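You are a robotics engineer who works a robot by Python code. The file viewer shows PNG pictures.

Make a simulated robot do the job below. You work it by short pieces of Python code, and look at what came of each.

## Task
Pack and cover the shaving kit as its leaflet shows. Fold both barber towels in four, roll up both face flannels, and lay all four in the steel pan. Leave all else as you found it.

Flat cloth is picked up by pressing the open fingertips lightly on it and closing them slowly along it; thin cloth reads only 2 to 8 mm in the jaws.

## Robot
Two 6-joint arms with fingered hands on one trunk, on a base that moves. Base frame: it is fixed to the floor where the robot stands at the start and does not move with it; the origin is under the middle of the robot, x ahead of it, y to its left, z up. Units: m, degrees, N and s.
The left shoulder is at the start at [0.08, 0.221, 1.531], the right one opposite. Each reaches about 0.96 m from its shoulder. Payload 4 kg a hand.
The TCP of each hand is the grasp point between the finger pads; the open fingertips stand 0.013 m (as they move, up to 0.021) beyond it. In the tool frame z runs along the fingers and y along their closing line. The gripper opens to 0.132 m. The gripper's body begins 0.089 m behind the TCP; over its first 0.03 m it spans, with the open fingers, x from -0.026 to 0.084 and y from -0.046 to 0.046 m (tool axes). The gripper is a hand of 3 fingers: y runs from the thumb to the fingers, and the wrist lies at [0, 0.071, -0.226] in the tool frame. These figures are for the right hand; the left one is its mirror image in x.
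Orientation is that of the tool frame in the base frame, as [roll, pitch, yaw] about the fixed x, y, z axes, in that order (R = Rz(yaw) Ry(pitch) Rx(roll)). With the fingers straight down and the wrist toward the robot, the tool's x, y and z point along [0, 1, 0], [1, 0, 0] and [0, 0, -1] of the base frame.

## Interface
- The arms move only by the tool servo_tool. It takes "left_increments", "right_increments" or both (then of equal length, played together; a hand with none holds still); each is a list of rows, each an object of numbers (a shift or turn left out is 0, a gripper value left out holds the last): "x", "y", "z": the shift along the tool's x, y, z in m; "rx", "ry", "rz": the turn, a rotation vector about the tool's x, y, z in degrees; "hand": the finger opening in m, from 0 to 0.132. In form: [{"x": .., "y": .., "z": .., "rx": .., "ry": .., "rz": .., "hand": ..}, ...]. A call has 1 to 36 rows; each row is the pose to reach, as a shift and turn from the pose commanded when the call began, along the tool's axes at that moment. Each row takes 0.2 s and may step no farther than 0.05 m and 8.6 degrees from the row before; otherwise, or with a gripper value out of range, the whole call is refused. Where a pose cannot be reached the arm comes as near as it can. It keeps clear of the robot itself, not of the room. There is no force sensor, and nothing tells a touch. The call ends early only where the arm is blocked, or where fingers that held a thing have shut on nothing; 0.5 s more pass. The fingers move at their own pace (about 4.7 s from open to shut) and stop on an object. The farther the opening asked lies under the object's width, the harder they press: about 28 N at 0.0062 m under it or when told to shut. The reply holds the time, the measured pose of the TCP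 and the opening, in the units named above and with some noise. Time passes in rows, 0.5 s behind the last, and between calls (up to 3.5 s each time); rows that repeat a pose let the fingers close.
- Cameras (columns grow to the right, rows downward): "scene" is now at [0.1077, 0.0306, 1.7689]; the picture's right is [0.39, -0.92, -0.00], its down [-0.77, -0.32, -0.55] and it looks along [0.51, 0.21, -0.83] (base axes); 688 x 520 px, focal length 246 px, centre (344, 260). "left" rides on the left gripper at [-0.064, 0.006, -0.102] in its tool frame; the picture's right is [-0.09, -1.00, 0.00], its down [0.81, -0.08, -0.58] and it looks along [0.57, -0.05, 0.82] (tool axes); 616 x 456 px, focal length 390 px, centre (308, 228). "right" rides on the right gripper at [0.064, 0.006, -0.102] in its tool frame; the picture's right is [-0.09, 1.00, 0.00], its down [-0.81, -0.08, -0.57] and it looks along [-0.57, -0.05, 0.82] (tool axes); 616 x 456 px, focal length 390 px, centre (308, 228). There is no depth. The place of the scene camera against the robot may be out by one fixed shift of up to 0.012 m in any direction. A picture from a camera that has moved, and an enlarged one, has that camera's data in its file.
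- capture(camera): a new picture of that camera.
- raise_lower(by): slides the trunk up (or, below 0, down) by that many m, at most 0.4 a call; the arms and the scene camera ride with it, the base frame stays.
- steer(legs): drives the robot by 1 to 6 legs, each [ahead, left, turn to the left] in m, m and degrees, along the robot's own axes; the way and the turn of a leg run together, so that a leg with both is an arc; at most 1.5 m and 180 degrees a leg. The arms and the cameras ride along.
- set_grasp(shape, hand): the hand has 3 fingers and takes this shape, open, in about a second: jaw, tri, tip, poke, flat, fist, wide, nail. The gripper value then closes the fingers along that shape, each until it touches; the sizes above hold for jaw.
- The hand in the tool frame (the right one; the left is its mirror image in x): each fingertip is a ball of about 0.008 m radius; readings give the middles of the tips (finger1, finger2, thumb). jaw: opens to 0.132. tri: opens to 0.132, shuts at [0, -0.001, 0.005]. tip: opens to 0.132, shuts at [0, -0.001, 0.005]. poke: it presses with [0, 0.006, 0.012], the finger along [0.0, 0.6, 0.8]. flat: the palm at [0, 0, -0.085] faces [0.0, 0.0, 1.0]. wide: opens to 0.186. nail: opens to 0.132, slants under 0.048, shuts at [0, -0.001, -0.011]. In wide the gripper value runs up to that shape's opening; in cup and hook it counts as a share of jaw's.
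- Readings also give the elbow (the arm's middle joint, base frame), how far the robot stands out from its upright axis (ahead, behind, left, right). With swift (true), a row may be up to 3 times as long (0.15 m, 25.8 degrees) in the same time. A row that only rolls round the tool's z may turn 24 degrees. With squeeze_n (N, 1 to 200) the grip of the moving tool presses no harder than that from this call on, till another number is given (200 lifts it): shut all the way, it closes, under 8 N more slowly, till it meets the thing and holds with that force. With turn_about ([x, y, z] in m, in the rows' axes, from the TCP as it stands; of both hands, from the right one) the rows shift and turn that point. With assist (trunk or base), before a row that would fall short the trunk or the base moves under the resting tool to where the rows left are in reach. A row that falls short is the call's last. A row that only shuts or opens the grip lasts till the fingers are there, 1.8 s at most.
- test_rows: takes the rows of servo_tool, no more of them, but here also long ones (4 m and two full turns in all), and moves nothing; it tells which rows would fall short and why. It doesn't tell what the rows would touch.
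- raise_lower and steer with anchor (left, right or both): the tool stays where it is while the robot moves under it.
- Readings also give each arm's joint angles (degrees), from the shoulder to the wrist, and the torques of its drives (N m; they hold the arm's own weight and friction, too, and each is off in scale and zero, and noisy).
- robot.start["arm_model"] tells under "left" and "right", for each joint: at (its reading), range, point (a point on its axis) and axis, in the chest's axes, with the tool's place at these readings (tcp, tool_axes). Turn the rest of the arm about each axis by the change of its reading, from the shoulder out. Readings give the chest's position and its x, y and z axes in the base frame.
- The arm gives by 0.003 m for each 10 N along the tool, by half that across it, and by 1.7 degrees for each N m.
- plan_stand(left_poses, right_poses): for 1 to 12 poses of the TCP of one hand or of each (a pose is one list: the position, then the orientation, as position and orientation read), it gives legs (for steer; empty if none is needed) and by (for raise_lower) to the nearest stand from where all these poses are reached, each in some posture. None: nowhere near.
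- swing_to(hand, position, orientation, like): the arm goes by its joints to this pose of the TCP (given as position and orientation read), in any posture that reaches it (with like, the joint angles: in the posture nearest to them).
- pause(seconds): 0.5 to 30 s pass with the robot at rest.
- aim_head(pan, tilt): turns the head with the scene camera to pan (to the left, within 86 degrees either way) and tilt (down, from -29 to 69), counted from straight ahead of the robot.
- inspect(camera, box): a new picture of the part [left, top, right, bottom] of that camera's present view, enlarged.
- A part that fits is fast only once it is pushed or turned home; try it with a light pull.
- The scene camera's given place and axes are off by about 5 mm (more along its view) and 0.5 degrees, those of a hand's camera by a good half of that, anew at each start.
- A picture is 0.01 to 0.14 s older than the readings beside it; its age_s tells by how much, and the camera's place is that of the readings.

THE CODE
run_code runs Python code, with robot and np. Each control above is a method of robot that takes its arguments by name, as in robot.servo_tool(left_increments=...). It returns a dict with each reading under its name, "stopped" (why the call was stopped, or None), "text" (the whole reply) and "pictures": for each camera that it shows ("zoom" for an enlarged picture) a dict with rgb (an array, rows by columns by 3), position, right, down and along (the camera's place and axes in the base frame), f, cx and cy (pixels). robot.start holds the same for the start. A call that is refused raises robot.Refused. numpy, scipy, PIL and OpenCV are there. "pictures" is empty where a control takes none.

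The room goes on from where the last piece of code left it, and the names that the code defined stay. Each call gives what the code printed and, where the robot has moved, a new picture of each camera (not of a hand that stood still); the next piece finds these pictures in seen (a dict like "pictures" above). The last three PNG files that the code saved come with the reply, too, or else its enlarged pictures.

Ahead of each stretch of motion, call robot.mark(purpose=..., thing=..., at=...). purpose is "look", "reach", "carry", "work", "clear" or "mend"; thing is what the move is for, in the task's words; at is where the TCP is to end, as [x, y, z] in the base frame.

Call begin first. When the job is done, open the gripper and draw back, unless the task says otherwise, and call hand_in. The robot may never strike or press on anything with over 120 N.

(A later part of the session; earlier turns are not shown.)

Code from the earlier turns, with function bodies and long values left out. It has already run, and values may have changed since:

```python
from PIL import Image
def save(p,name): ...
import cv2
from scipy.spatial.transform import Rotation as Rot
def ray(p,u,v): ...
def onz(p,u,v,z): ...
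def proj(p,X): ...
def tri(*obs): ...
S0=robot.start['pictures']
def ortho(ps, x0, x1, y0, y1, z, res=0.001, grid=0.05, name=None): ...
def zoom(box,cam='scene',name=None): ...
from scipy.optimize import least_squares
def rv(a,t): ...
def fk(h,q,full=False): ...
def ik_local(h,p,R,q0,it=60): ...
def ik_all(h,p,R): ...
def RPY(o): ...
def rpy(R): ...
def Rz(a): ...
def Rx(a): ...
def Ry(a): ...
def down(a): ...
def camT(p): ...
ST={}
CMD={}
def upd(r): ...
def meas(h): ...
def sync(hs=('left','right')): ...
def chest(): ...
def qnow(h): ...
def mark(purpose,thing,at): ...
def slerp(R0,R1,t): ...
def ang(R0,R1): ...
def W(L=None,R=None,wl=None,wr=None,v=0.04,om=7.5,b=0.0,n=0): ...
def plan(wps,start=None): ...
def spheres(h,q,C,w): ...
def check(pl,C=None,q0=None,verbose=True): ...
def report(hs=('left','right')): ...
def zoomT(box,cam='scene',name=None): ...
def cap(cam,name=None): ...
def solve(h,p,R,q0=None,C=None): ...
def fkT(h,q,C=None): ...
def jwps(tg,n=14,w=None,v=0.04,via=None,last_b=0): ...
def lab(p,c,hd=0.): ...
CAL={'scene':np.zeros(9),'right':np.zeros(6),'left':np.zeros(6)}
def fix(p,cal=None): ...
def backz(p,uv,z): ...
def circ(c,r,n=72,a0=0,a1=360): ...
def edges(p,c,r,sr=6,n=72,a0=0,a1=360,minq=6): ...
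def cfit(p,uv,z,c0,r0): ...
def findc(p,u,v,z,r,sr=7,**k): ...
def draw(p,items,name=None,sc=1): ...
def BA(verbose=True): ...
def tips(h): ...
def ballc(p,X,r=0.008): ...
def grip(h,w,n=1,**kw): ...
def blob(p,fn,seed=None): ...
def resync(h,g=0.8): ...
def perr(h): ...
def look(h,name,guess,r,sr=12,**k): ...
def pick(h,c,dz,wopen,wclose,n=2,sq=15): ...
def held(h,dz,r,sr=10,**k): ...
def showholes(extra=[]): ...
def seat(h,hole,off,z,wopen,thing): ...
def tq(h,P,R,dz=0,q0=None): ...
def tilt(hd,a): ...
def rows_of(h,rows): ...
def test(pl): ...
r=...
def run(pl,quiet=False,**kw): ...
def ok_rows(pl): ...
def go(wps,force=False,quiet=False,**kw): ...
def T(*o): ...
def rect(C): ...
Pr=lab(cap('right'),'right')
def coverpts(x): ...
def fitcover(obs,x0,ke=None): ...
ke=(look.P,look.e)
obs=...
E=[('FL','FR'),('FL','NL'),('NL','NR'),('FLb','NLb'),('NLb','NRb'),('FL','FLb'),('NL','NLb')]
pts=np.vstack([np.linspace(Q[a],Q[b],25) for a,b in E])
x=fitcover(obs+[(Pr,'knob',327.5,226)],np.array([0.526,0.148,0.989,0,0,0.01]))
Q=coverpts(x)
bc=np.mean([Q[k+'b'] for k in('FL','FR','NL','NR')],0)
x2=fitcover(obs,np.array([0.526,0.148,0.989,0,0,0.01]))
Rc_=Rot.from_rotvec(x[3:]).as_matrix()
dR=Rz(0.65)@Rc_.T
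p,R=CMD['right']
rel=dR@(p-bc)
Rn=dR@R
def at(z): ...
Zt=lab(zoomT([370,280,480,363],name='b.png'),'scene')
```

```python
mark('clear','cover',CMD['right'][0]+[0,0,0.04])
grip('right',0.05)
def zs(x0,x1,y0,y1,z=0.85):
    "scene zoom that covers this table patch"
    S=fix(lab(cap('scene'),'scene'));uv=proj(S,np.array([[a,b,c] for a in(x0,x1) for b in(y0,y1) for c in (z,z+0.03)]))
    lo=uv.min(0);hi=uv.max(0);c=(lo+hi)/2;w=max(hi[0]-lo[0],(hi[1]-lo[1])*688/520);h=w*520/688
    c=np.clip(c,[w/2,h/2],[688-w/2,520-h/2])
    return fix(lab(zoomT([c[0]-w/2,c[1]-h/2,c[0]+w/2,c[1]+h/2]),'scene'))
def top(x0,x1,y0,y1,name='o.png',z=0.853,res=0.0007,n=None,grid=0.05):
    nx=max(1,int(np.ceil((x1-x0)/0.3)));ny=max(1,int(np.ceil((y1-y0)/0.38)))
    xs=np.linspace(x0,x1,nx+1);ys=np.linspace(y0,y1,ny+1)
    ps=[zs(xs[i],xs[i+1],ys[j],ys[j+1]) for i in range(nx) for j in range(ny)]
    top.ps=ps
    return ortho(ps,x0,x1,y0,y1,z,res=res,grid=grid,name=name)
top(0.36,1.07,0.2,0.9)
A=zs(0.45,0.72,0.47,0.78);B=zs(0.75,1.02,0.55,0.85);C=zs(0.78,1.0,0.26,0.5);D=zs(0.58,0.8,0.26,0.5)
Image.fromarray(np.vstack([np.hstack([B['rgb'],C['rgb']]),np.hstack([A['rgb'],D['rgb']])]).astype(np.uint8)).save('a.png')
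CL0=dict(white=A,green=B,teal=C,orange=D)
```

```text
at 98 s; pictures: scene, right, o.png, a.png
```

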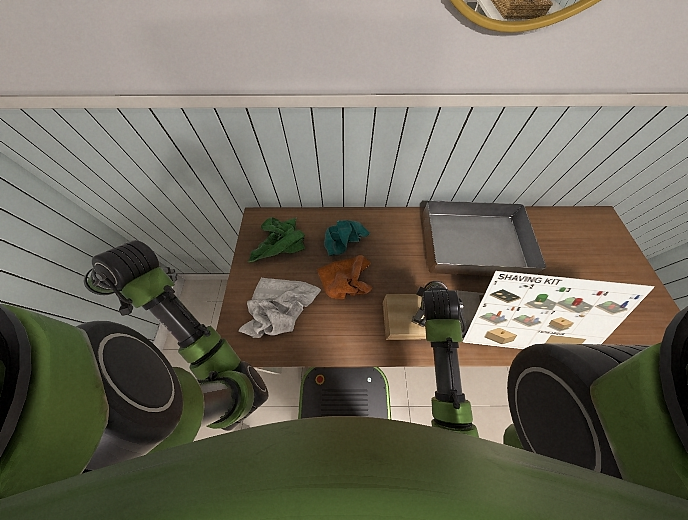

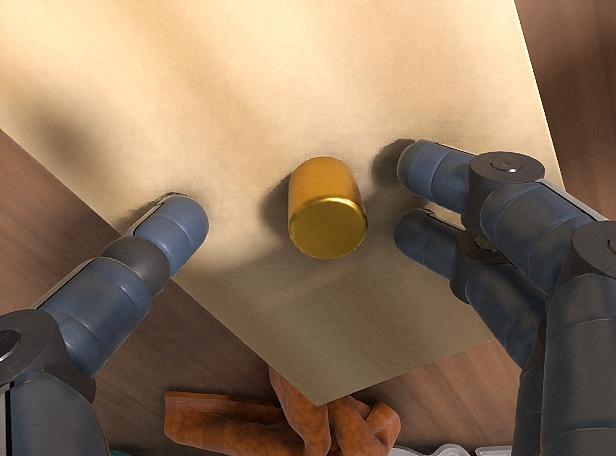

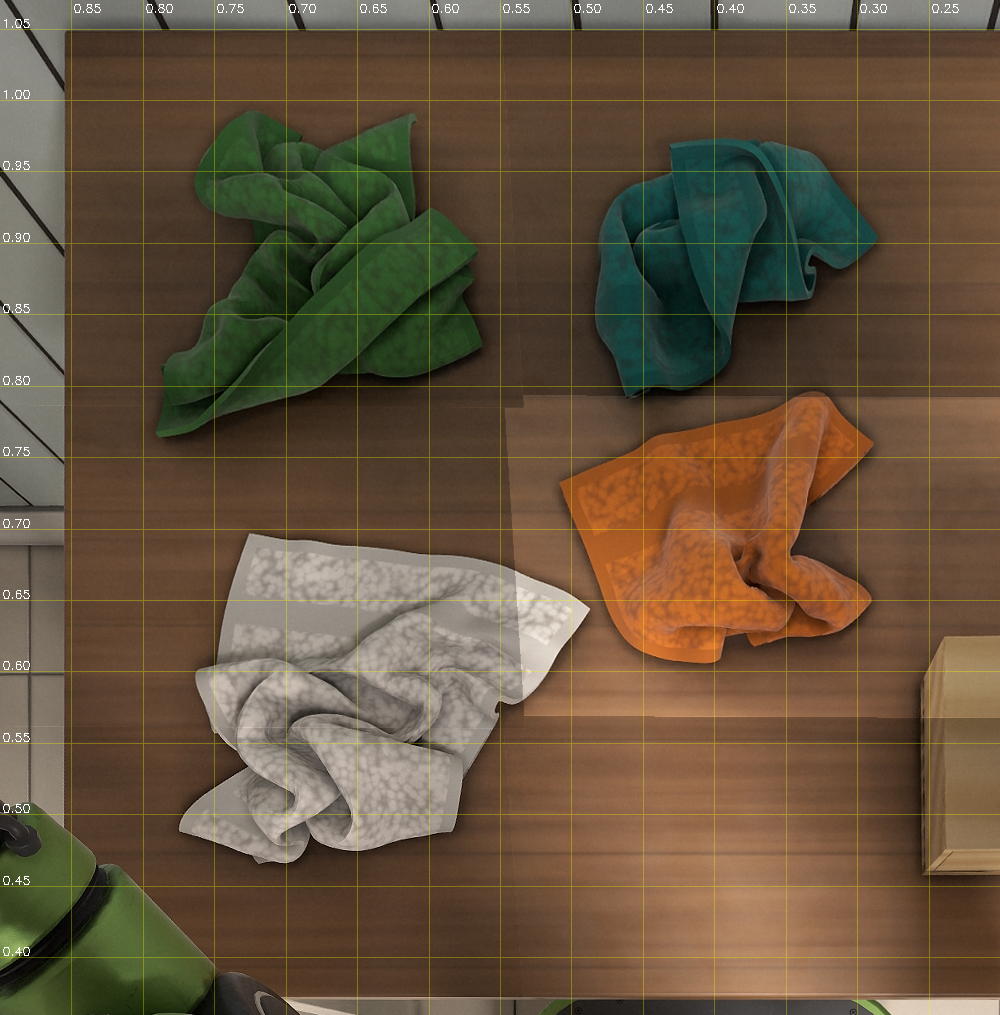

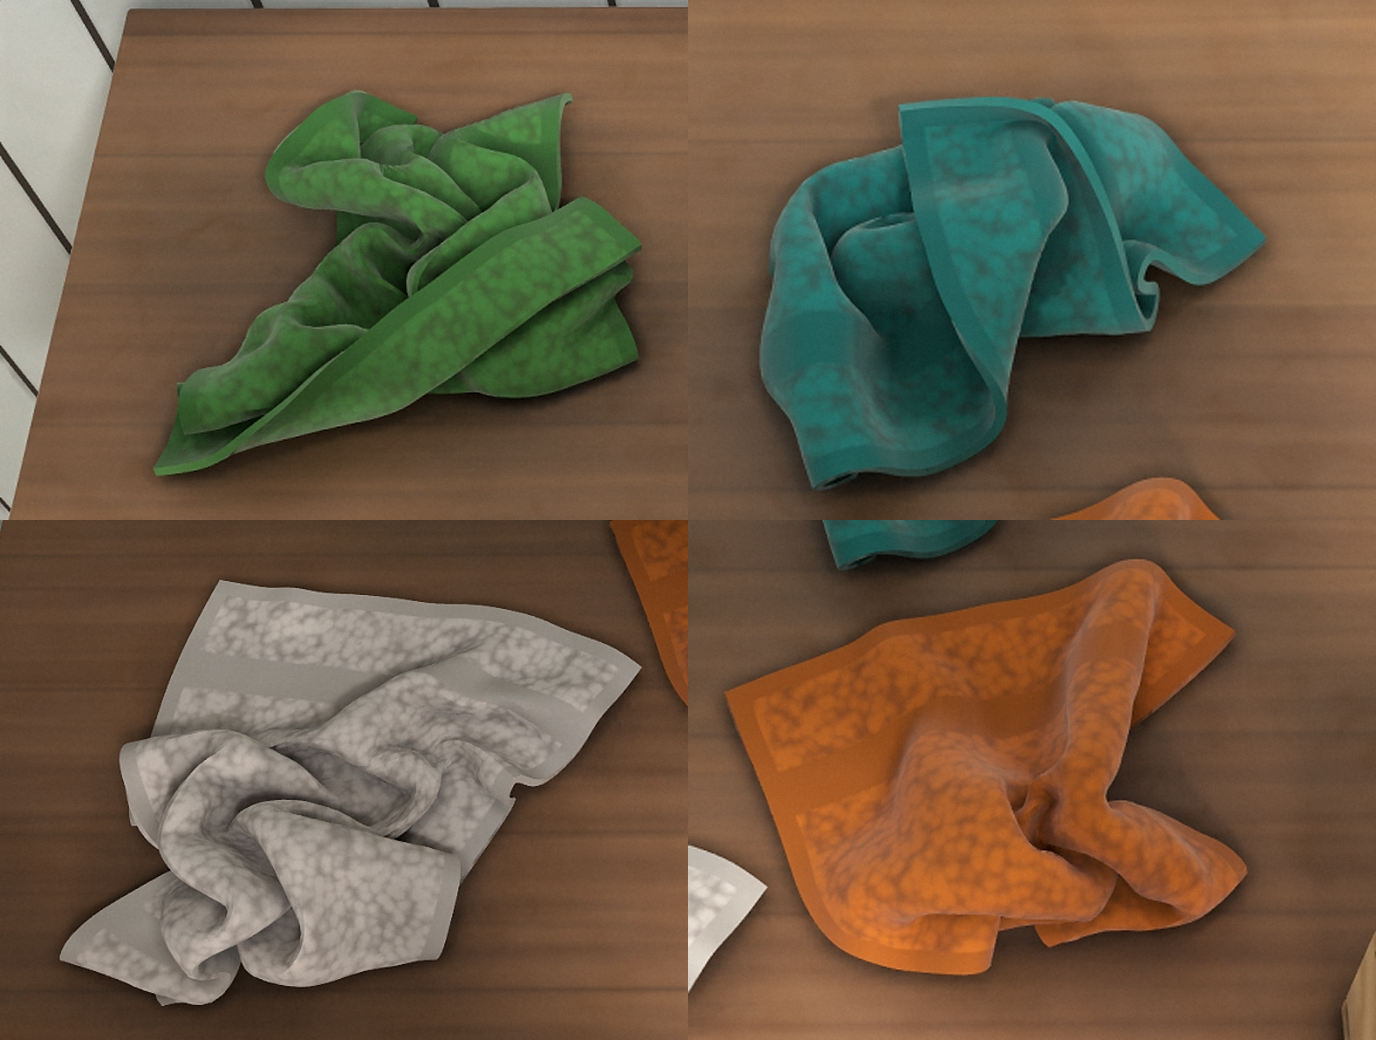

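```python
def Cat(u,v,z,hd=0): return (np.array([u,v,z]),Rz(hd))
def tq(h,P,R,C=None,q0=None):
    q,e=solve(h,P,R,q0 if q0 is not None else [0,10,100,-30,-80,-130],C=C);return (q.round().astype(int).tolist(),round(e,3))
for z in (1.51,1.46,1.42):
    C=Cat(0.2025,0.4,z)
    print(z,[(a,tq('right',[0.68,0.714,0.863],down(a),C)) for a in (200,215)],tq('left',[0.492,0.755,0.863],down(-85),C),tq('left',[0.492,0.755,0.93],down(-85),C))
for C in (Cat(0.07,0.6,1.46),Cat(0.07,0.6,1.52)):
  for u,z,tl in [(0.6,1.15,30),(0.55,1.15,40),(0.5,1.15,40),(0.44,1.0,15),(0.42,0.87,0),(0.6,0.87,0),(0.75,0.87,0)]:
    print(C[0][2],u,z,tl,tq('right',[u,0.41,z],Ry(-tl)@down(135),C))
A=zs(0.44,0.62,0.66,0.82);save(A,'a.png')
Image.fromarray(cv2.resize(np.asarray(S0['left']['rgb']).astype(np.uint8)[::-1,::-1],None,fx=2,fy=2,interpolation=cv2.INTER_CUBIC)).save('b.png')
```

```text
1.51 [(200, ([-57, 42, 27, -34, -40, -123], 0.022)), (215, ([-55, 43, 24, -22, -31, -145], 0.017))] ([16, -23, 109, -40, -80, -96], 0.0) ([16, -24, 121, -39, -88, -103], 0.0)
1.46 [(200, ([-57, 46, 27, -33, -44, -125], 0.0)), (215, ([-55, 42, 34, -20, -40, -148], 0.0))] ([16, -24, 118, -39, -86, -101], 0.0) ([16, -23, 129, -39, -95, -109], 0.0)
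1.42 [(200, ([-57, 41, 43, -28, -54, -132], 0.0)), (215, ([-55, 39, 47, -17, -49, -153], 0.0))] ([16, -24, 124, -39, -91, -106], 0.0) ([16, -21, 134, -40, -101, -113], 0.0)
1.46 0.6 1.15 30 ([-15, 3, 136, -40, -85, -129], 0.0)
1.46 0.55 1.15 40 ([-20, -12, 145, -48, -75, -117], 0.0)
1.46 0.5 1.15 40 ([-25, -21, 147, -52, -76, -113], 0.04)
1.46 0.44 1.0 15 ([-23, -25, 138, -42, -83, -114], 0.0)
1.46 0.42 0.87 0 ([-20, -22, 118, -36, -79, -113], 0.0)
1.46 0.6 0.87 0 ([-11, 4, 93, -34, -75, -121], 0.0)
1.46 0.75 0.87 0 ([-8, 30, 56, -35, -64, -118], 0.0)
1.52 0.6 1.15 30 ([-15, -4, 131, -41, -76, -121], 0.0)
1.52 0.55 1.15 40 ([-20, -18, 138, -51, -66, -107], 0.0)
1.52 0.5 1.15 40 ([-25, -26, 144, -56, -69, -101], 0.0)
1.52 0.44 1.0 15 ([-23, -27, 130, -44, -75, -106], 0.0)
1.52 0.42 0.87 0 ([-20, -21, 107, -38, -71, -107], 0.0)
1.52 0.6 0.87 0 ([-11, 5, 82, -36, -67, -115], 0.0)
1.52 0.75 0.87 0 ([-8, 35, 38, -40, -54, -108], 0.0)
at 98 s; pictures: a.png, b.png
```

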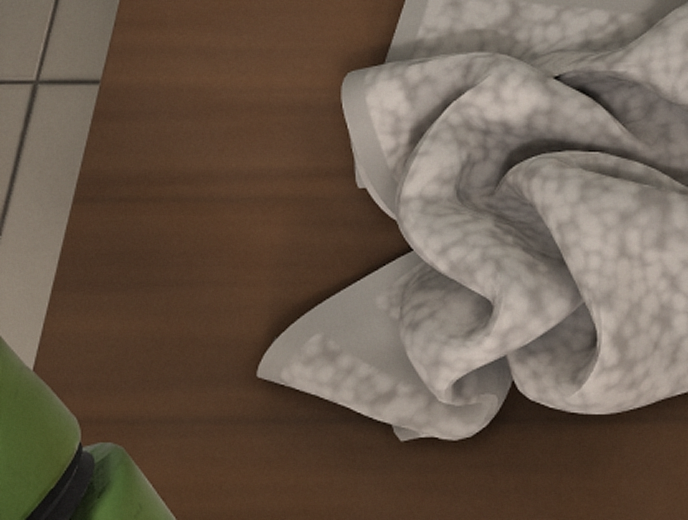

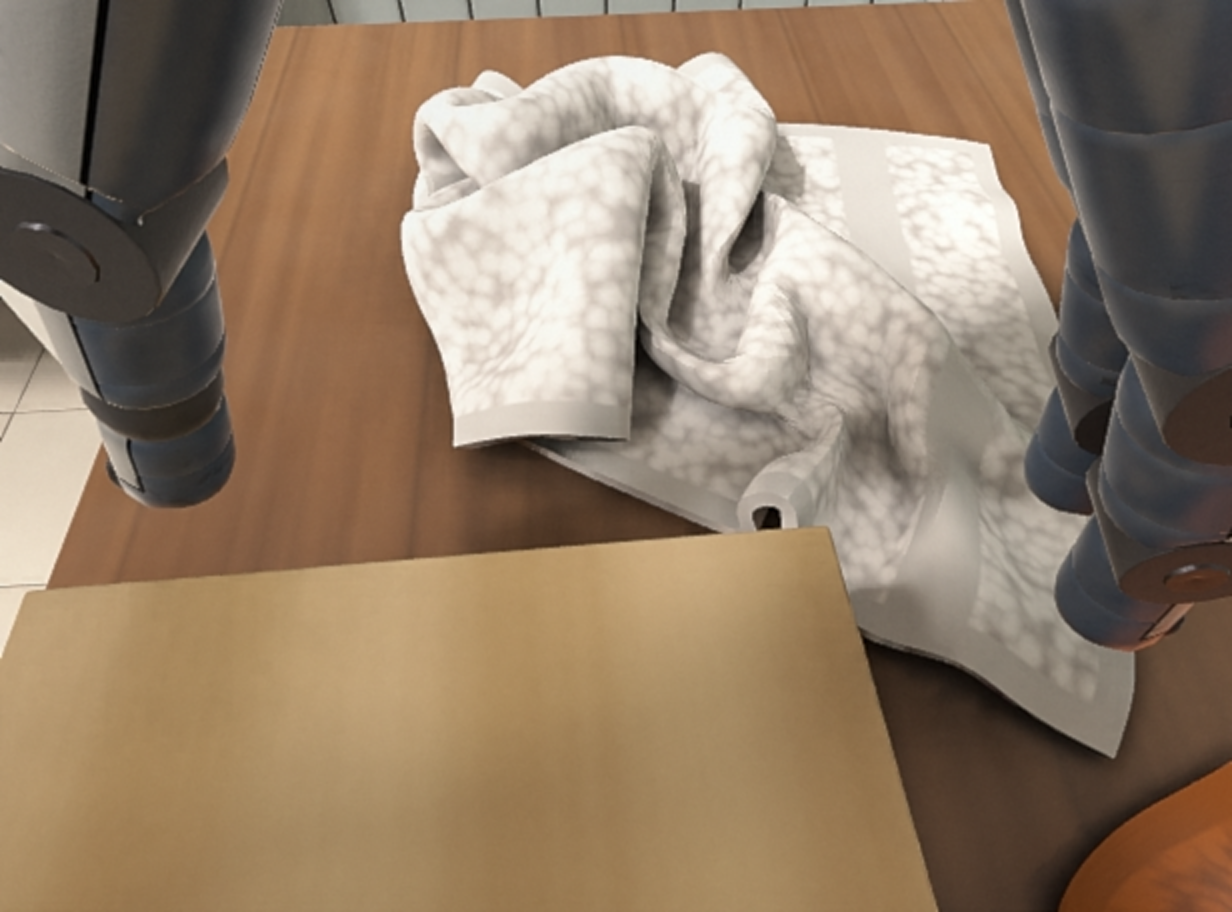

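```python
C=Cat(0.2025,0.4,1.441)
for al in (-85,-100,-115):
    ql_=solve('left',[0.492,0.755,0.863],down(al),C=C)[0];qr_=solve('right',[0.68,0.714,0.863],down(208),[-50,30,50,-30,-50,-130],C=C)[0]
    a=spheres('left',ql_,C,0.04);b=spheres('right',qr_,C,0.04)
    print(al,(np.linalg.norm(a[0][:,None]-b[0][None],axis=2)-a[1][:,None]-b[1][None]).min())
p,R=CMD['right'];pl_,Rl_=CMD['left']
mark('reach','white barber towel',[0.492,0.76,0.863])
go([W(R=p+[0,0,0.06],L=(pl_+[-0.005,-0.02,-0.01],Rl_),v=0.025,b=0.025),
    W(R=([0.66,0.36,1.05],down(165)),L=([0.495,0.765,1.01],down(-100)),wl=0.06,v=0.035)])
r=robot.raise_lower(by=-0.07);upd(r);sync();report()
PL=lab(cap('left'),'left');print(ST['left_fingertips'])
TL=tips('left');draw(PL,[(ballc(PL,X),(255,255,0)) for X in TL],'a.png',sc=2)
Zt=zs(0.44,0.62,0.02,0.28);save(Zt,'b.png')
```

```text
-85 -0.006616178541057033
-100 0.01055759505869993
-115 0.02804036933406378
left rows 10 ikerr 0.0000@9 qmin [  21  -24  132  -41  -88 -126] qmax [  38   -4  136  -34  -87 -113] dq 3.0 leaf 0.635 tab 0.219
right rows 10 ikerr 0.0000@4 qmin [ -33  -28  117  -28  -90 -155] qmax [   1    3  136  -16  -70 -140] dq 6.0 leaf 0.117 tab 0.196
arm-arm 0.228
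["left hand would fall short: row 10 (row 10: the arm would meet the robot's body; short by 0.019 m and 4.0 degrees; the last pose is in reach with the trunk moved by -0.05 m; with assist the robot looks for a place from which the rows are in reach)"]
left rows 10 ikerr 0.0000@9 qmin [  21  -24  132  -41  -88 -126] qmax [  38   -4  136  -34  -87 -113] dq 3.0 leaf 0.635 tab 0.219
right rows 10 ikerr 0.0000@4 qmin [ -33  -28  117  -28  -90 -155] qmax [   1    3  136  -16  -70 -140] dq 6.0 leaf 0.117 tab 0.196
arm-arm 0.228
Traceback (most recent call last):
  File "code45", line 9, in <module>
    go([W(R=p+[0,0,0.06],L=(pl_+[-0.005,-0.02,-0.01],Rl_),v=0.025,b=0.025),
    ~~^^^^^^^^^^^^^^^^^^^^^^^^^^^^^^^^^^^^^^^^^^^^^^^^^^^^^^^^^^^^^^^^^^^^^
  File "code35", line 24, in go
    check(pl);raise RuntimeError('not in reach')
              ^^^^^^^^^^^^^^^^^^^^^^^^^^^^^^^^^^
RuntimeError: not in reach
at 98 s; pictures: scene
```

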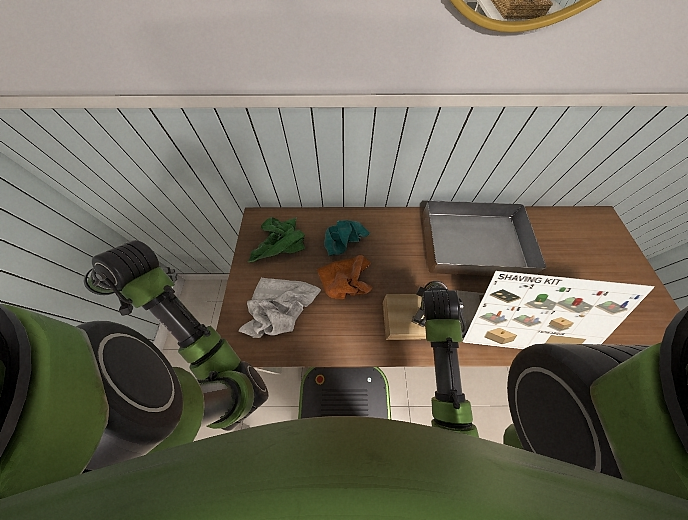

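```python
def drive(u,v,hd=0.,anchor=None):
    c,Rc=chest();h0=np.degrees(np.arctan2(Rc[1,0],Rc[0,0]));dh=hd-h0
    if abs(dh)<1: dh=0.
    d=Rz(-h0-dh/2)@np.array([u-c[0],v-c[1],0])
    if dh: d*=np.radians(dh/2)/np.sin(np.radians(dh/2))
    r=robot.steer(legs=[[float(d[0]),float(d[1]),float(dh)]],**({'anchor':anchor} if anchor else {}));upd(r);sync()
    if r['stopped']: print('STOPPED',r['stopped'])
    c,Rc=chest();print('chest',c,'heading %.1f'%np.degrees(np.arctan2(Rc[1,0],Rc[0,0])))
def trunk(z,anchor=None):
    r=robot.raise_lower(by=float(z-chest()[0][2]),**({'anchor':anchor} if anchor else {}));upd(r);sync()
    if r['stopped']: print('STOPPED',r['stopped'])
p,R=CMD['right'];pl_,Rl_=CMD['left']
mark('reach','white barber towel',[0.492,0.76,0.863])
go([W(R=p+[0,0,0.06],L=(pl_+[0.005,-0.03,-0.01],Rl_),v=0.025,b=0.025),
    W(R=([0.73,0.24,1.06],down(165)),L=([0.627,0.605,1.01],down(-100)),wl=0.06,v=0.038)])
drive(0.07,0.56);trunk(1.44);report()
PL=lab(cap('left'),'left');print(ST['left_fingertips'])
TL=tips('left');draw(PL,[(ballc(PL,X),(255,255,0)) for X in TL],'a.png',sc=2)
Zt=zs(0.44,0.62,0.02,0.28);save(Zt,'b.png')
```

```text
left rows 12 ikerr 0.0000@9 qmin [ -14  -10  117  -47 -110 -113] qmax [  37   -3  133  -41  -89 -103] dq 6.0 leaf 0.524 tab 0.219
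right rows 12 ikerr 0.0000@3 qmin [ -12  -28  114  -17  -85 -157] qmax [   1    6  136  -16  -70 -154] dq 4.0 leaf 0.117 tab 0.196
arm-arm 0.176
left p [0.6275 0.6041 1.0104] err mm [ 0.5 -0.9  0.4] deg 0.3 w 0.0602 q [ -14   -4  117  -43 -111 -103]
right p [0.7312 0.2396 1.0598] err mm [ 1.2 -0.4 -0.2] deg 0.4 w 0.0495 q [ -12    6  115  -17  -85 -157]
chest [0.0681 0.5588 1.5107] heading -0.2
left p [0.4912 0.7654 0.9403] err mm [0. 0. 0.] deg 0.0 w 0.0602 q [ -14   -4  117  -43 -111 -103]
right p [0.5949 0.4005 0.9888] err mm [0. 0. 0.] deg 0.0 w 0.0495 q [ -12    6  115  -17  -85 -157]
[[-0.012, 0.0387, 0.005], [0.0117, 0.0383, 0.0054], [0.0005, -0.0389, 0.0037]]
at 105 s; pictures: scene, right, left, a.png, b.png
```

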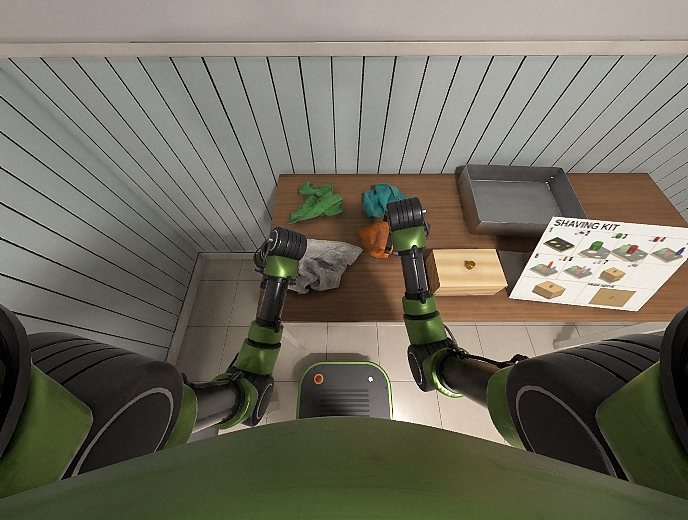

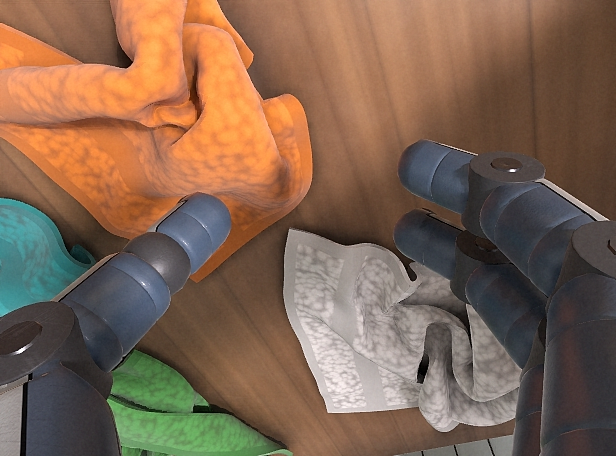

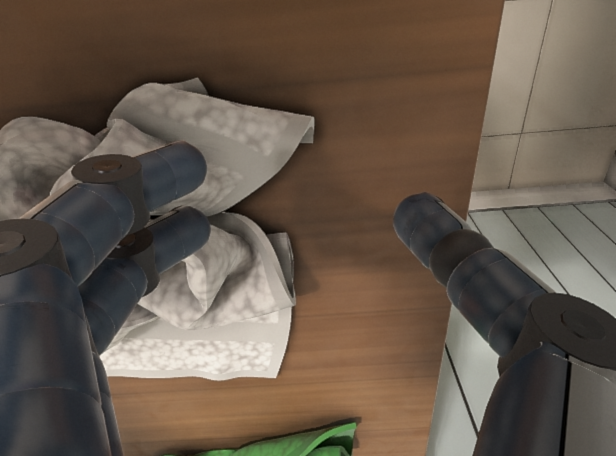

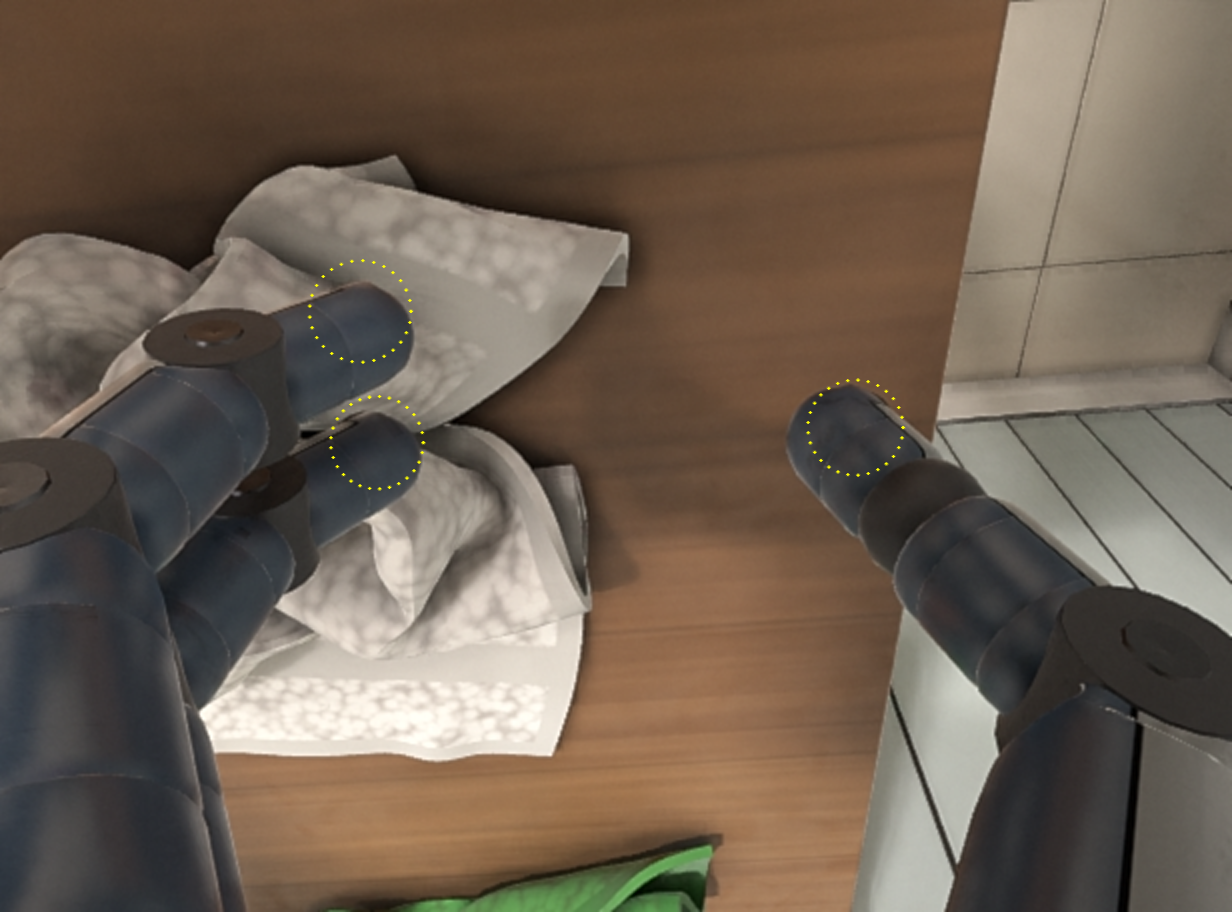

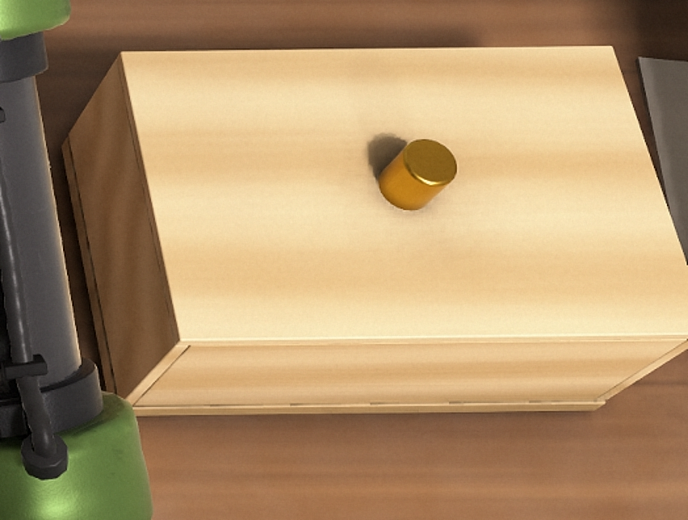

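```python
LO=[(PL,180,166.5,TL[0]),(PL,187,229,TL[1]),(PL,418,218,TL[2])]
pairs=[((CL0['white'],220,61),(PL,276.5,378)),((A,258,376),(PL,314,117)),((A,400,440),(PL,198,78)),((CL0['green'],155,470),(PL,356,422)),((CL0['white'],641,147),(lab(camT(robot.start['pictures']['left']),'left'),59,77)),((CL0['white'],220,61),(lab(camT(robot.start['pictures']['left']),'left'),121,383.5))]
def f(x):
    cal={'left':x};res=list(x/np.array([.003,.003,.004,.004,.004,.004]))
    for p,u,v,X in LO:
        o,d=ray(fix(p,cal),u,v);res+=list(np.cross(X-o,d)/0.0006)
    for a,b in pairs:
        o1,d1=ray(*a);o2,d2=ray(fix(b[0],cal),b[1],b[2]);n=np.cross(d1,d2);res.append((o1-o2)@n/np.linalg.norm(n)/0.001)
    for u,v in[(503,0),(469,208),(428,456)]:
        res.append((onz(fix(PL,cal),u,v,0.85)[1]-0.8575)/0.002)
    return np.array(res)
s=least_squares(f,np.zeros(6),x_scale=0.001);CAL['left']=s.x;print(s.x,s.fun.round(1))
for a,b in pairs: print(tri(a,(fix(b[0]),b[1],b[2])))
print(onz(fix(PL),314,143,0.851))
ortho([fix(PL)],0.42,0.72,0.66,0.86,0.86,res=0.0004,name='a.png')
```

```text
[ 0.0014 -0.0017 -0.0037  0.0034  0.002   0.0027] [ 0.5 -0.6 -0.9  0.9  0.5  0.7  0.5 -0.7  0.5 -0.  -0.5  0.2 -0.6  1.3 -0.   1.6  0.1 -0.  -0.9 -0.1 -1.2 -0.6 -0.1  1. ]
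(array([0.6951, 0.7244, 0.8568]), [0.0008, 0.0008])
(array([0.4872, 0.7711, 0.8598]), [0.0, 0.0])
(array([0.4658, 0.7188, 0.8547]), [0.0, 0.0])
(array([0.7634, 0.787 , 0.8592]), [0.0004, 0.0004])
(array([0.6418, 0.4864, 0.8585]), [0.0001, 0.0001])
(array([0.6943, 0.7228, 0.8587]), [0.0006, 0.0006])
[0.504 0.77  0.851]
at 105 s; pictures: a.png
```

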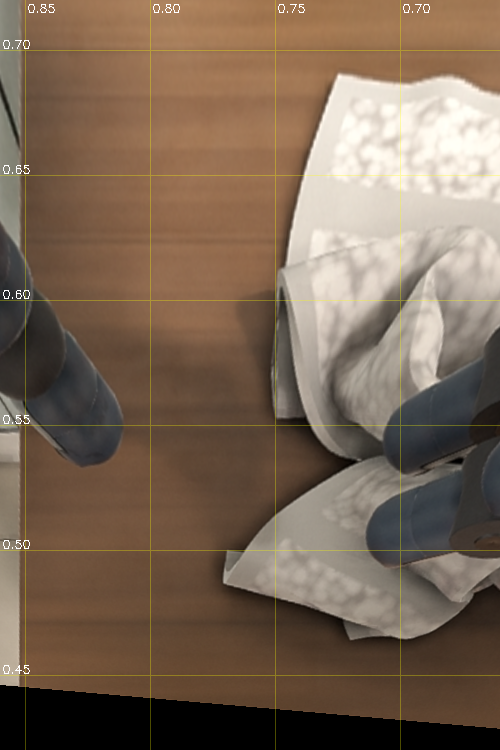

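```python
mark('reach','white barber towel',[0.493,0.742,0.863])
go([W(L=([0.493,0.742,0.885],down(-105)),wl=0.036,v=0.015,b=0.006),W(L=[0.493,0.742,0.863],v=0.006)])
print(ST['left_fingertips']);a=cap('left','a.png')
go([W(wl=0.012,n=5),W(wl=0.0,n=3)],squeeze_n=25)
print(ST['left_fingertips'],ST['clock'])
```

```text
left rows 8 ikerr 0.0001@4 qmin [ -18   -5  106  -43 -109 -102] qmax [ -15   -4  115  -41 -100  -95] dq 2.0 leaf 0.650 tab 0.082
arm-arm 0.167
left p [0.4939 0.7413 0.8688] err mm [ 0.9 -0.7  5.8] deg 0.4 w 0.037 q [ -17   -5  107  -40 -101  -95]
[[-0.0113, 0.0235, 0.0045], [0.0123, 0.025, 0.0053], [-0.0004, -0.0263, 0.0037]]
left rows 8 ikerr 0.0001@0 qmin [ -17   -5  105  -41 -100  -95] qmax [ -17   -5  105  -41 -100  -95] dq 0.0 leaf 0.650 tab 0.082
arm-arm 0.175
left p [0.4941 0.7401 0.8668] err mm [ 1.1 -1.9  3.8] deg 0.0 w 0.0112 q [ -18   -5  106  -41 -101  -95]
[[-0.0117, 0.007, 0.0007], [0.0116, 0.006, 0.0022], [-0.0002, -0.0057, -0.0003]] 109.5
at 110 s; pictures: scene, left, a.png
```

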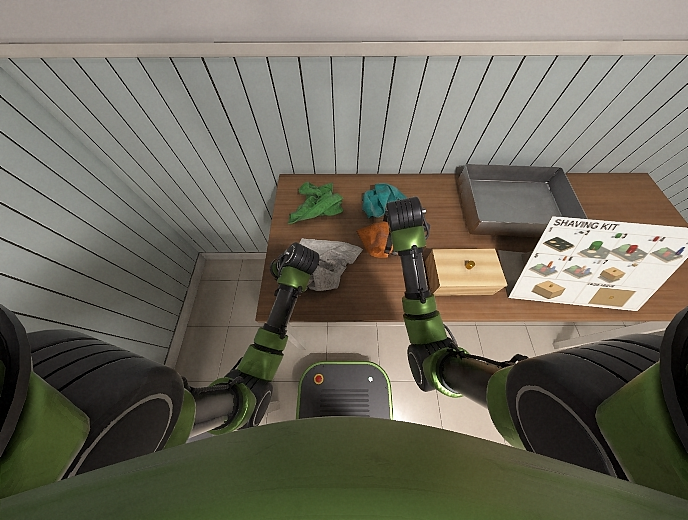

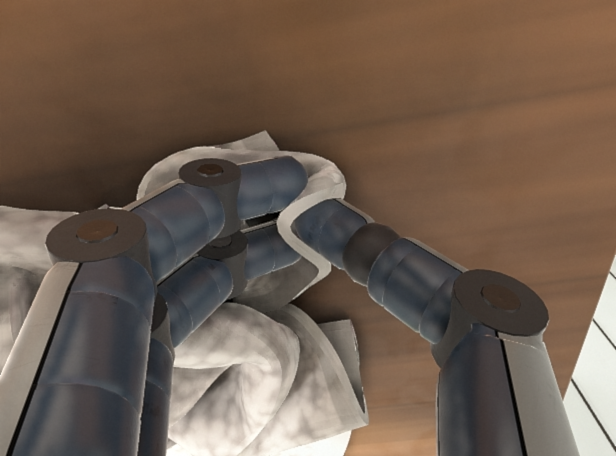

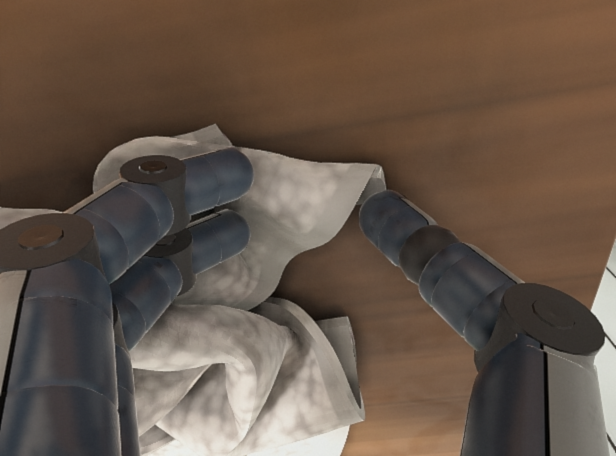

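```python
mark('reach','white barber towel',[0.662,0.709,0.865])
Rl1=tilt(-90,15)@down(-112)
wp=[W(L=([0.488,0.75,0.885],Rl1),R=([0.65,0.64,0.95],down(190)),wr=0.04,v=0.035,b=0.03),W(R=([0.662,0.709,0.89],down(199)),v=0.02,wr=0.036)]
go(wp)
```

```text
left rows 12 ikerr 0.0001@8 qmin [ -16   -9  107  -38  -99 -108] qmax [ -6  -6 114 -24 -93 -96] dq 2.0 leaf 0.660 tab 0.085
right rows 12 ikerr 0.0000@11 qmin [ -38    8   60  -17  -83 -157] qmax [ -16   32  111  -15  -54 -155] dq 6.0 leaf 0.371 tab 0.109
arm-arm 0.020
left p [0.4874 0.7497 0.8847] err mm [-0.6 -0.3 -0.3] deg 0.4 w 0.007 q [  -6   -9  115  -24  -93 -107]
right p [0.6611 0.7086 0.8905] err mm [-0.9 -0.4  0.5] deg 0.0 w 0.0352 q [ -38   30   63  -15  -56 -157]
at 113 s; pictures: scene, right, left
```

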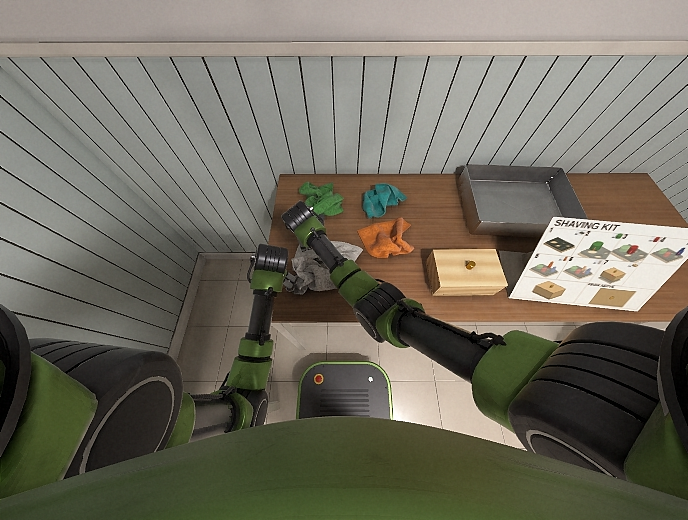

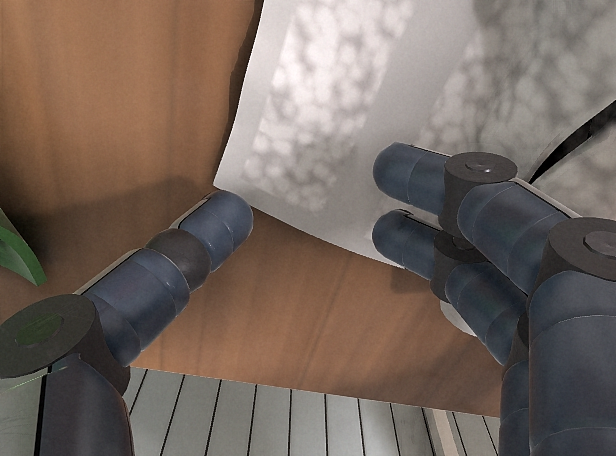

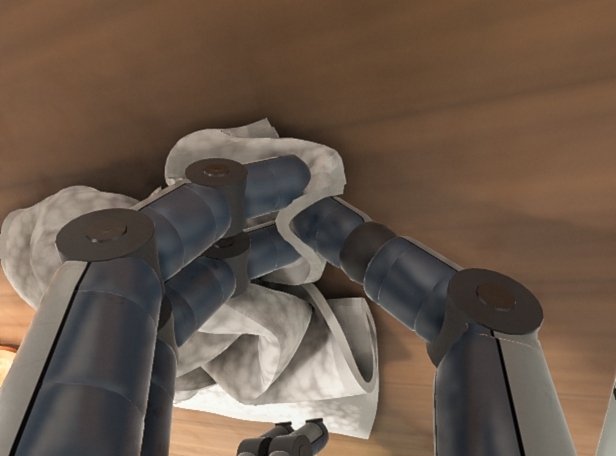

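```python
PR=fix(lab(cap('right'),'right'));print(onz(PR,214,186,0.855))
resync('right')
go([W(R=[0.664,0.711,0.872],v=0.01),W(R=[0.664,0.711,0.8635],v=0.005)],quiet=True);report(['right']);print(ST['right_fingertips']);a=cap('right','a.png')
go([W(wr=0.012,n=5),W(wr=0.0,n=3)],squeeze_n=25,quiet=True);report()
print(ST['right_fingertips'],ST['clock'])
```

```text
[0.6942 0.7253 0.855 ]
right p [0.6642 0.7114 0.8666] err mm [0.2 0.4 3.1] deg 0.1 w 0.0355 q [ -38   32   56  -15  -51 -156]
[[0.0122, 0.0264, 0.0055], [-0.0127, 0.0261, 0.0053], [0.0002, -0.0264, 0.0043]]
left p [0.4875 0.7496 0.8847] err mm [-0.5 -0.4 -0.3] deg 0.4 w 0.007 q [  -6   -9  115  -24  -93 -107]
right p [0.6639 0.711  0.8646] err mm [-0.1  0.   1.1] deg 0.1 w 0.0147 q [ -38   32   56  -16  -50 -155]
[[0.0117, 0.0111, 0.0032], [-0.0116, 0.0098, 0.0029], [-0.0006, -0.0095, 0.0014]] 117.5
at 118 s; pictures: scene, right, a.png
```

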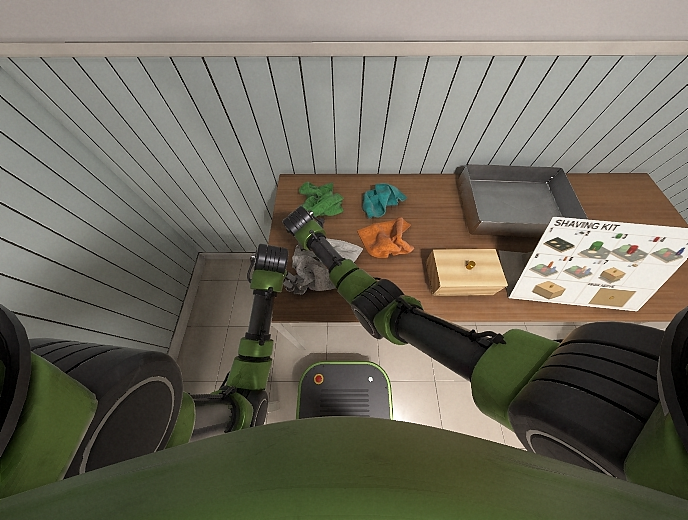

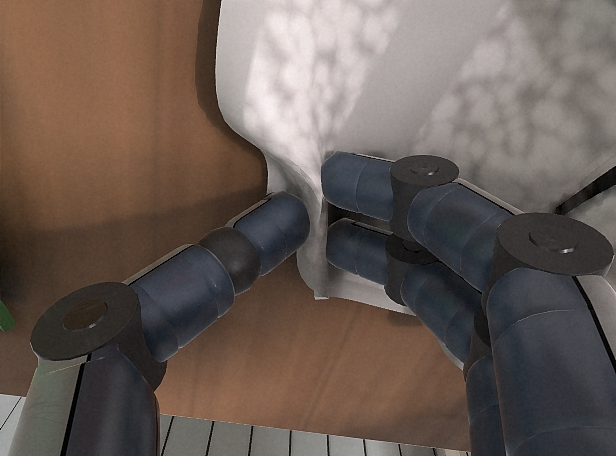

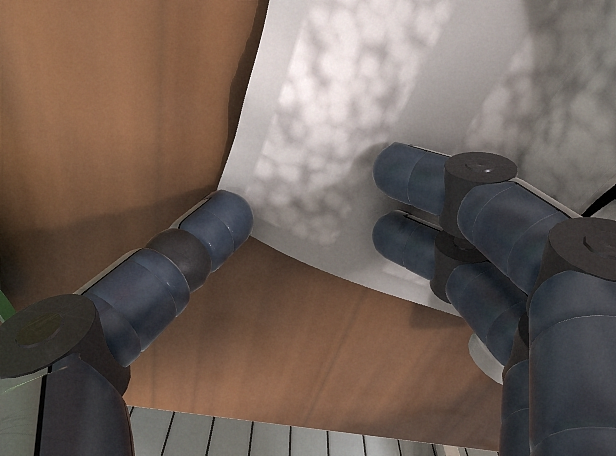

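```python
mark('work','white barber towel',[0.58,0.46,1.18])
wp=[W(L=[0.49,0.752,0.90],R=[0.66,0.70,0.905],v=0.012,b=0.01),
    W(L=([0.53,0.765,1.0],Ry(-15)@down(-125)),R=([0.62,0.55,1.0],Ry(-12)@down(170)),v=0.028,b=0.04),
    W(L=([0.58,0.77,1.11],Ry(-30)@down(-138)),R=([0.58,0.47,1.11],Ry(-30)@down(140)),v=0.028)]
go(wp);trunk(1.52);report()
save(zoomT([250,150,420,300]),'a.png')
```

```text
left rows 16 ikerr 0.0001@3 qmin [ -14   -9  115  -40  -95 -131] qmax [  -6   -3  139  -24  -79 -108] dq 3.0 leaf 0.710 tab 0.104
right rows 16 ikerr 0.0002@0 qmin [ -38    3   58  -51  -88 -158] qmax [ -32   32  131  -14  -52 -121] dq 7.0 leaf 0.449 tab 0.093
arm-arm 0.022
left p [0.5792 0.769  1.1097] err mm [-0.8 -1.  -0.3] deg 0.2 w 0.0067 q [ -12   -4  139  -37  -79 -130]
right p [0.5801 0.47   1.1102] err mm [ 0.1 -0.   0.2] deg 0.1 w 0.0125 q [ -33    3  132  -52  -88 -121]
left p [0.5796 0.7696 1.189 ] err mm [0. 0. 0.] deg 0.0 w 0.0067 q [ -12   -4  139  -37  -79 -130]
right p [0.58   0.4695 1.1894] err mm [0. 0. 0.] deg 0.0 w 0.0125 q [ -33    3  132  -52  -88 -121]
at 123 s; pictures: scene, right, left, a.png
```

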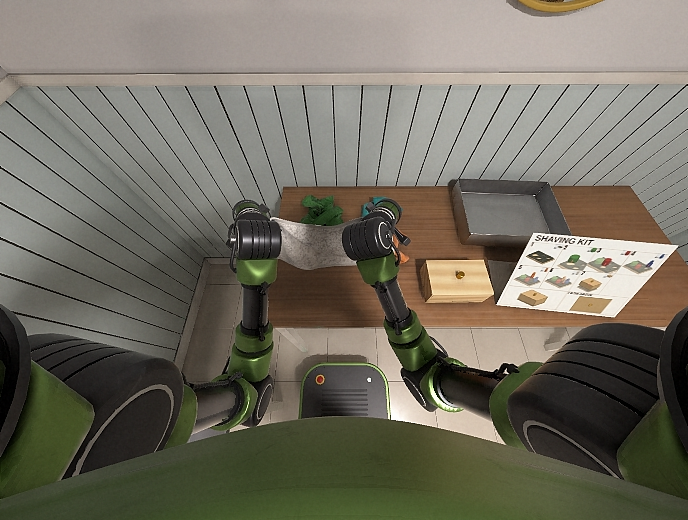

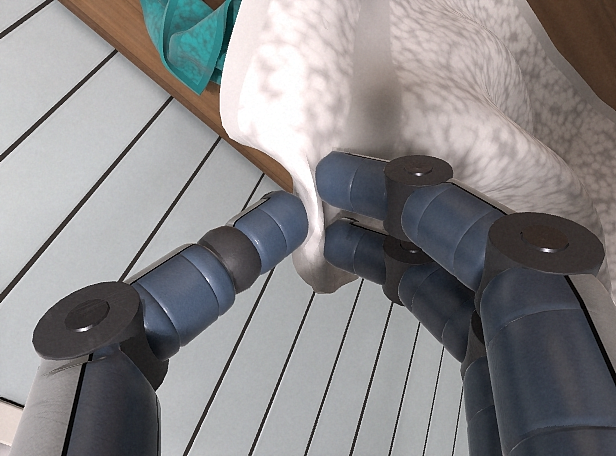

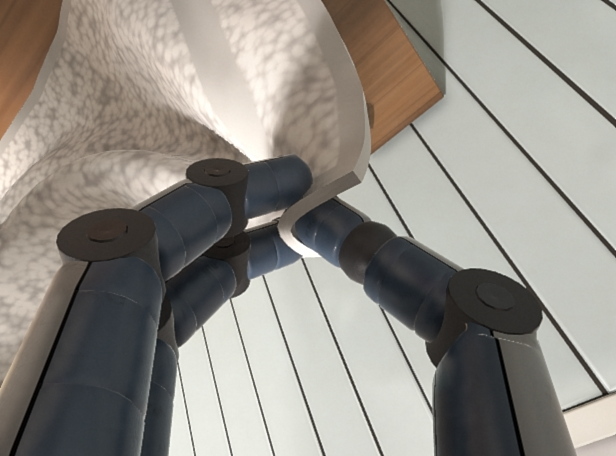

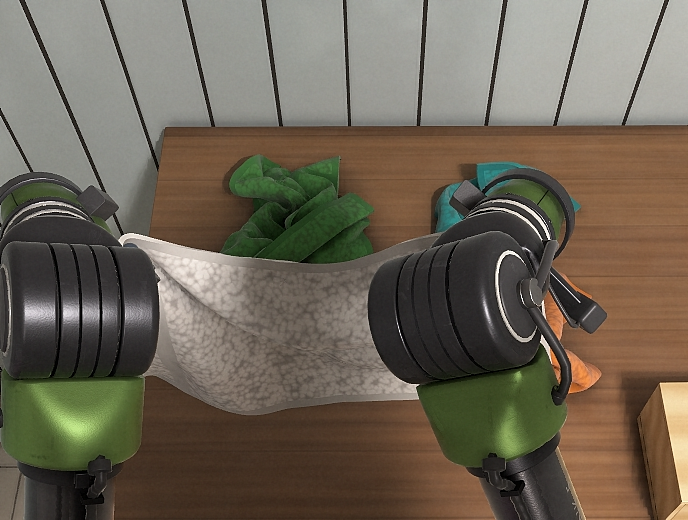

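```python
def zf_(box,name=None): return fix(lab(zoomT(box,name=name),'scene'))
Z=zf_([250,150,420,300])
def onx(p,u,v,x):
    o,d=ray(p,u,v);return o+d*(x-o[0])/d[0]
for X in (0.58,0.59,0.60):
    P=np.array([onx(Z,u,v,X) for u,v in[(124,235),(160,241),(220,253),(270,260),(320,263),(360,256),(400,242),(445,233)]]);print(X,P[:,1:].round(3).tolist(),np.linalg.norm(np.diff(P,axis=0),axis=1).sum())
for X in (0.54,0.56,0.58):print(X,[onx(Z,u,v,X)[1:] for u,v in[(150,375),(200,400),(245,414),(300,406),(420,399)]])
print(proj(Z,tips('left')),proj(Z,tips('right')))
```

```text
0.58 [[0.755, 1.217], [0.729, 1.209], [0.685, 1.193], [0.645, 1.183], [0.605, 1.179], [0.572, 1.189], [0.54, 1.207], [0.506, 1.218]] 0.263211045839164
0.59 [[0.76, 1.204], [0.733, 1.196], [0.688, 1.18], [0.648, 1.17], [0.606, 1.165], [0.572, 1.175], [0.54, 1.194], [0.504, 1.205]] 0.2696308691147282
0.6 [[0.765, 1.191], [0.737, 1.183], [0.691, 1.166], [0.65, 1.156], [0.607, 1.151], [0.573, 1.161], [0.539, 1.18], [0.503, 1.192]] 0.27605069239029284
0.54 [array([0.7671, 1.0607]), array([0.7307, 1.0088]), array([0.6913, 0.9769]), array([0.6345, 0.9948]), array([0.5167, 1.0095])]
0.56 [array([0.7783, 1.0233]), array([0.7399, 0.9686]), array([0.6984, 0.935 ]), array([0.6386, 0.9539]), array([0.5144, 0.9693])]
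0.58 [array([0.7895, 0.9859]), array([0.7491, 0.9284]), array([0.7055, 0.8931]), array([0.6426, 0.9129]), array([0.512 , 0.9292])]
[[110.97   271.5171]
 [131.5373 252.3087]
 [111.4089 251.8979]] [[491.3903 272.6905]
 [468.5497 254.7317]
 [493.9837 245.6795]]
at 125 s; pictures: 182_zoom.png
```

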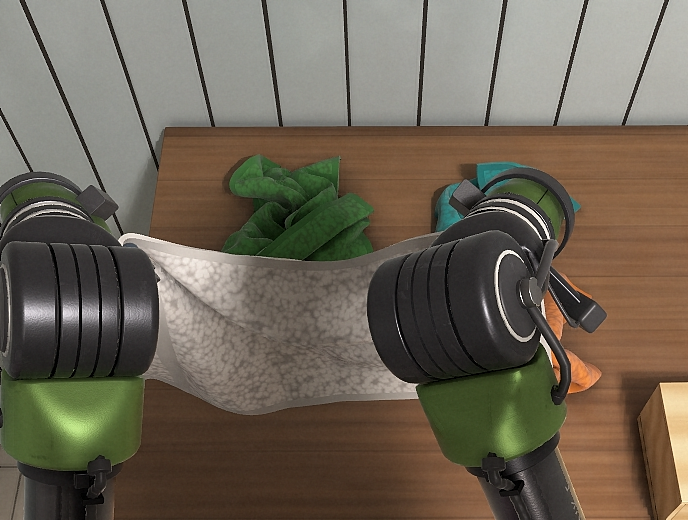

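```python
def both(u,z,vc,sep,tl,al=-138,ar=140,rot=0.,**k):
    c=np.array([u,vc,z]);d=Rz(rot)@np.array([0,sep/2,0])
    return W(L=(c+d,Rz(rot)@Ry(-tl)@down(al)),R=(c-d,Rz(rot)@Ry(-tl)@down(ar)),**k)
mark('work','white barber towel',[0.41,0.49,0.93])
wp=[both(0.625,1.135,0.65,0.315,30,v=0.016,b=0.012),both(0.55,1.065,0.65,0.315,28,v=0.016,b=0.03),both(0.41,0.94,0.65,0.315,20,v=0.018)]
go(wp)
top(0.36,0.76,0.38,0.9)
```

```text
left rows 22 ikerr 0.0000@21 qmin [ -10  -37  123  -46  -76 -130] qmax [  -3   -3  136  -32  -47 -104] dq 3.0 leaf 0.761 tab 0.150
right rows 22 ikerr 0.0002@5 qmin [ -55  -21  114  -57  -87 -119] qmax [-32   5 128 -52 -80 -80] dq 3.0 leaf 0.466 tab 0.151
arm-arm 0.099
left p [0.4086 0.8071 0.9415] err mm [-1.4 -0.4  1.5] deg 0.2 w 0.0067 q [  -8  -38  123  -46  -47 -104]
right p [0.4098 0.4933 0.9408] err mm [-0.2  0.8  0.8] deg 0.3 w 0.0123 q [-56 -21 114 -56 -87 -80]
at 130 s; pictures: scene, right, left, o.png
```

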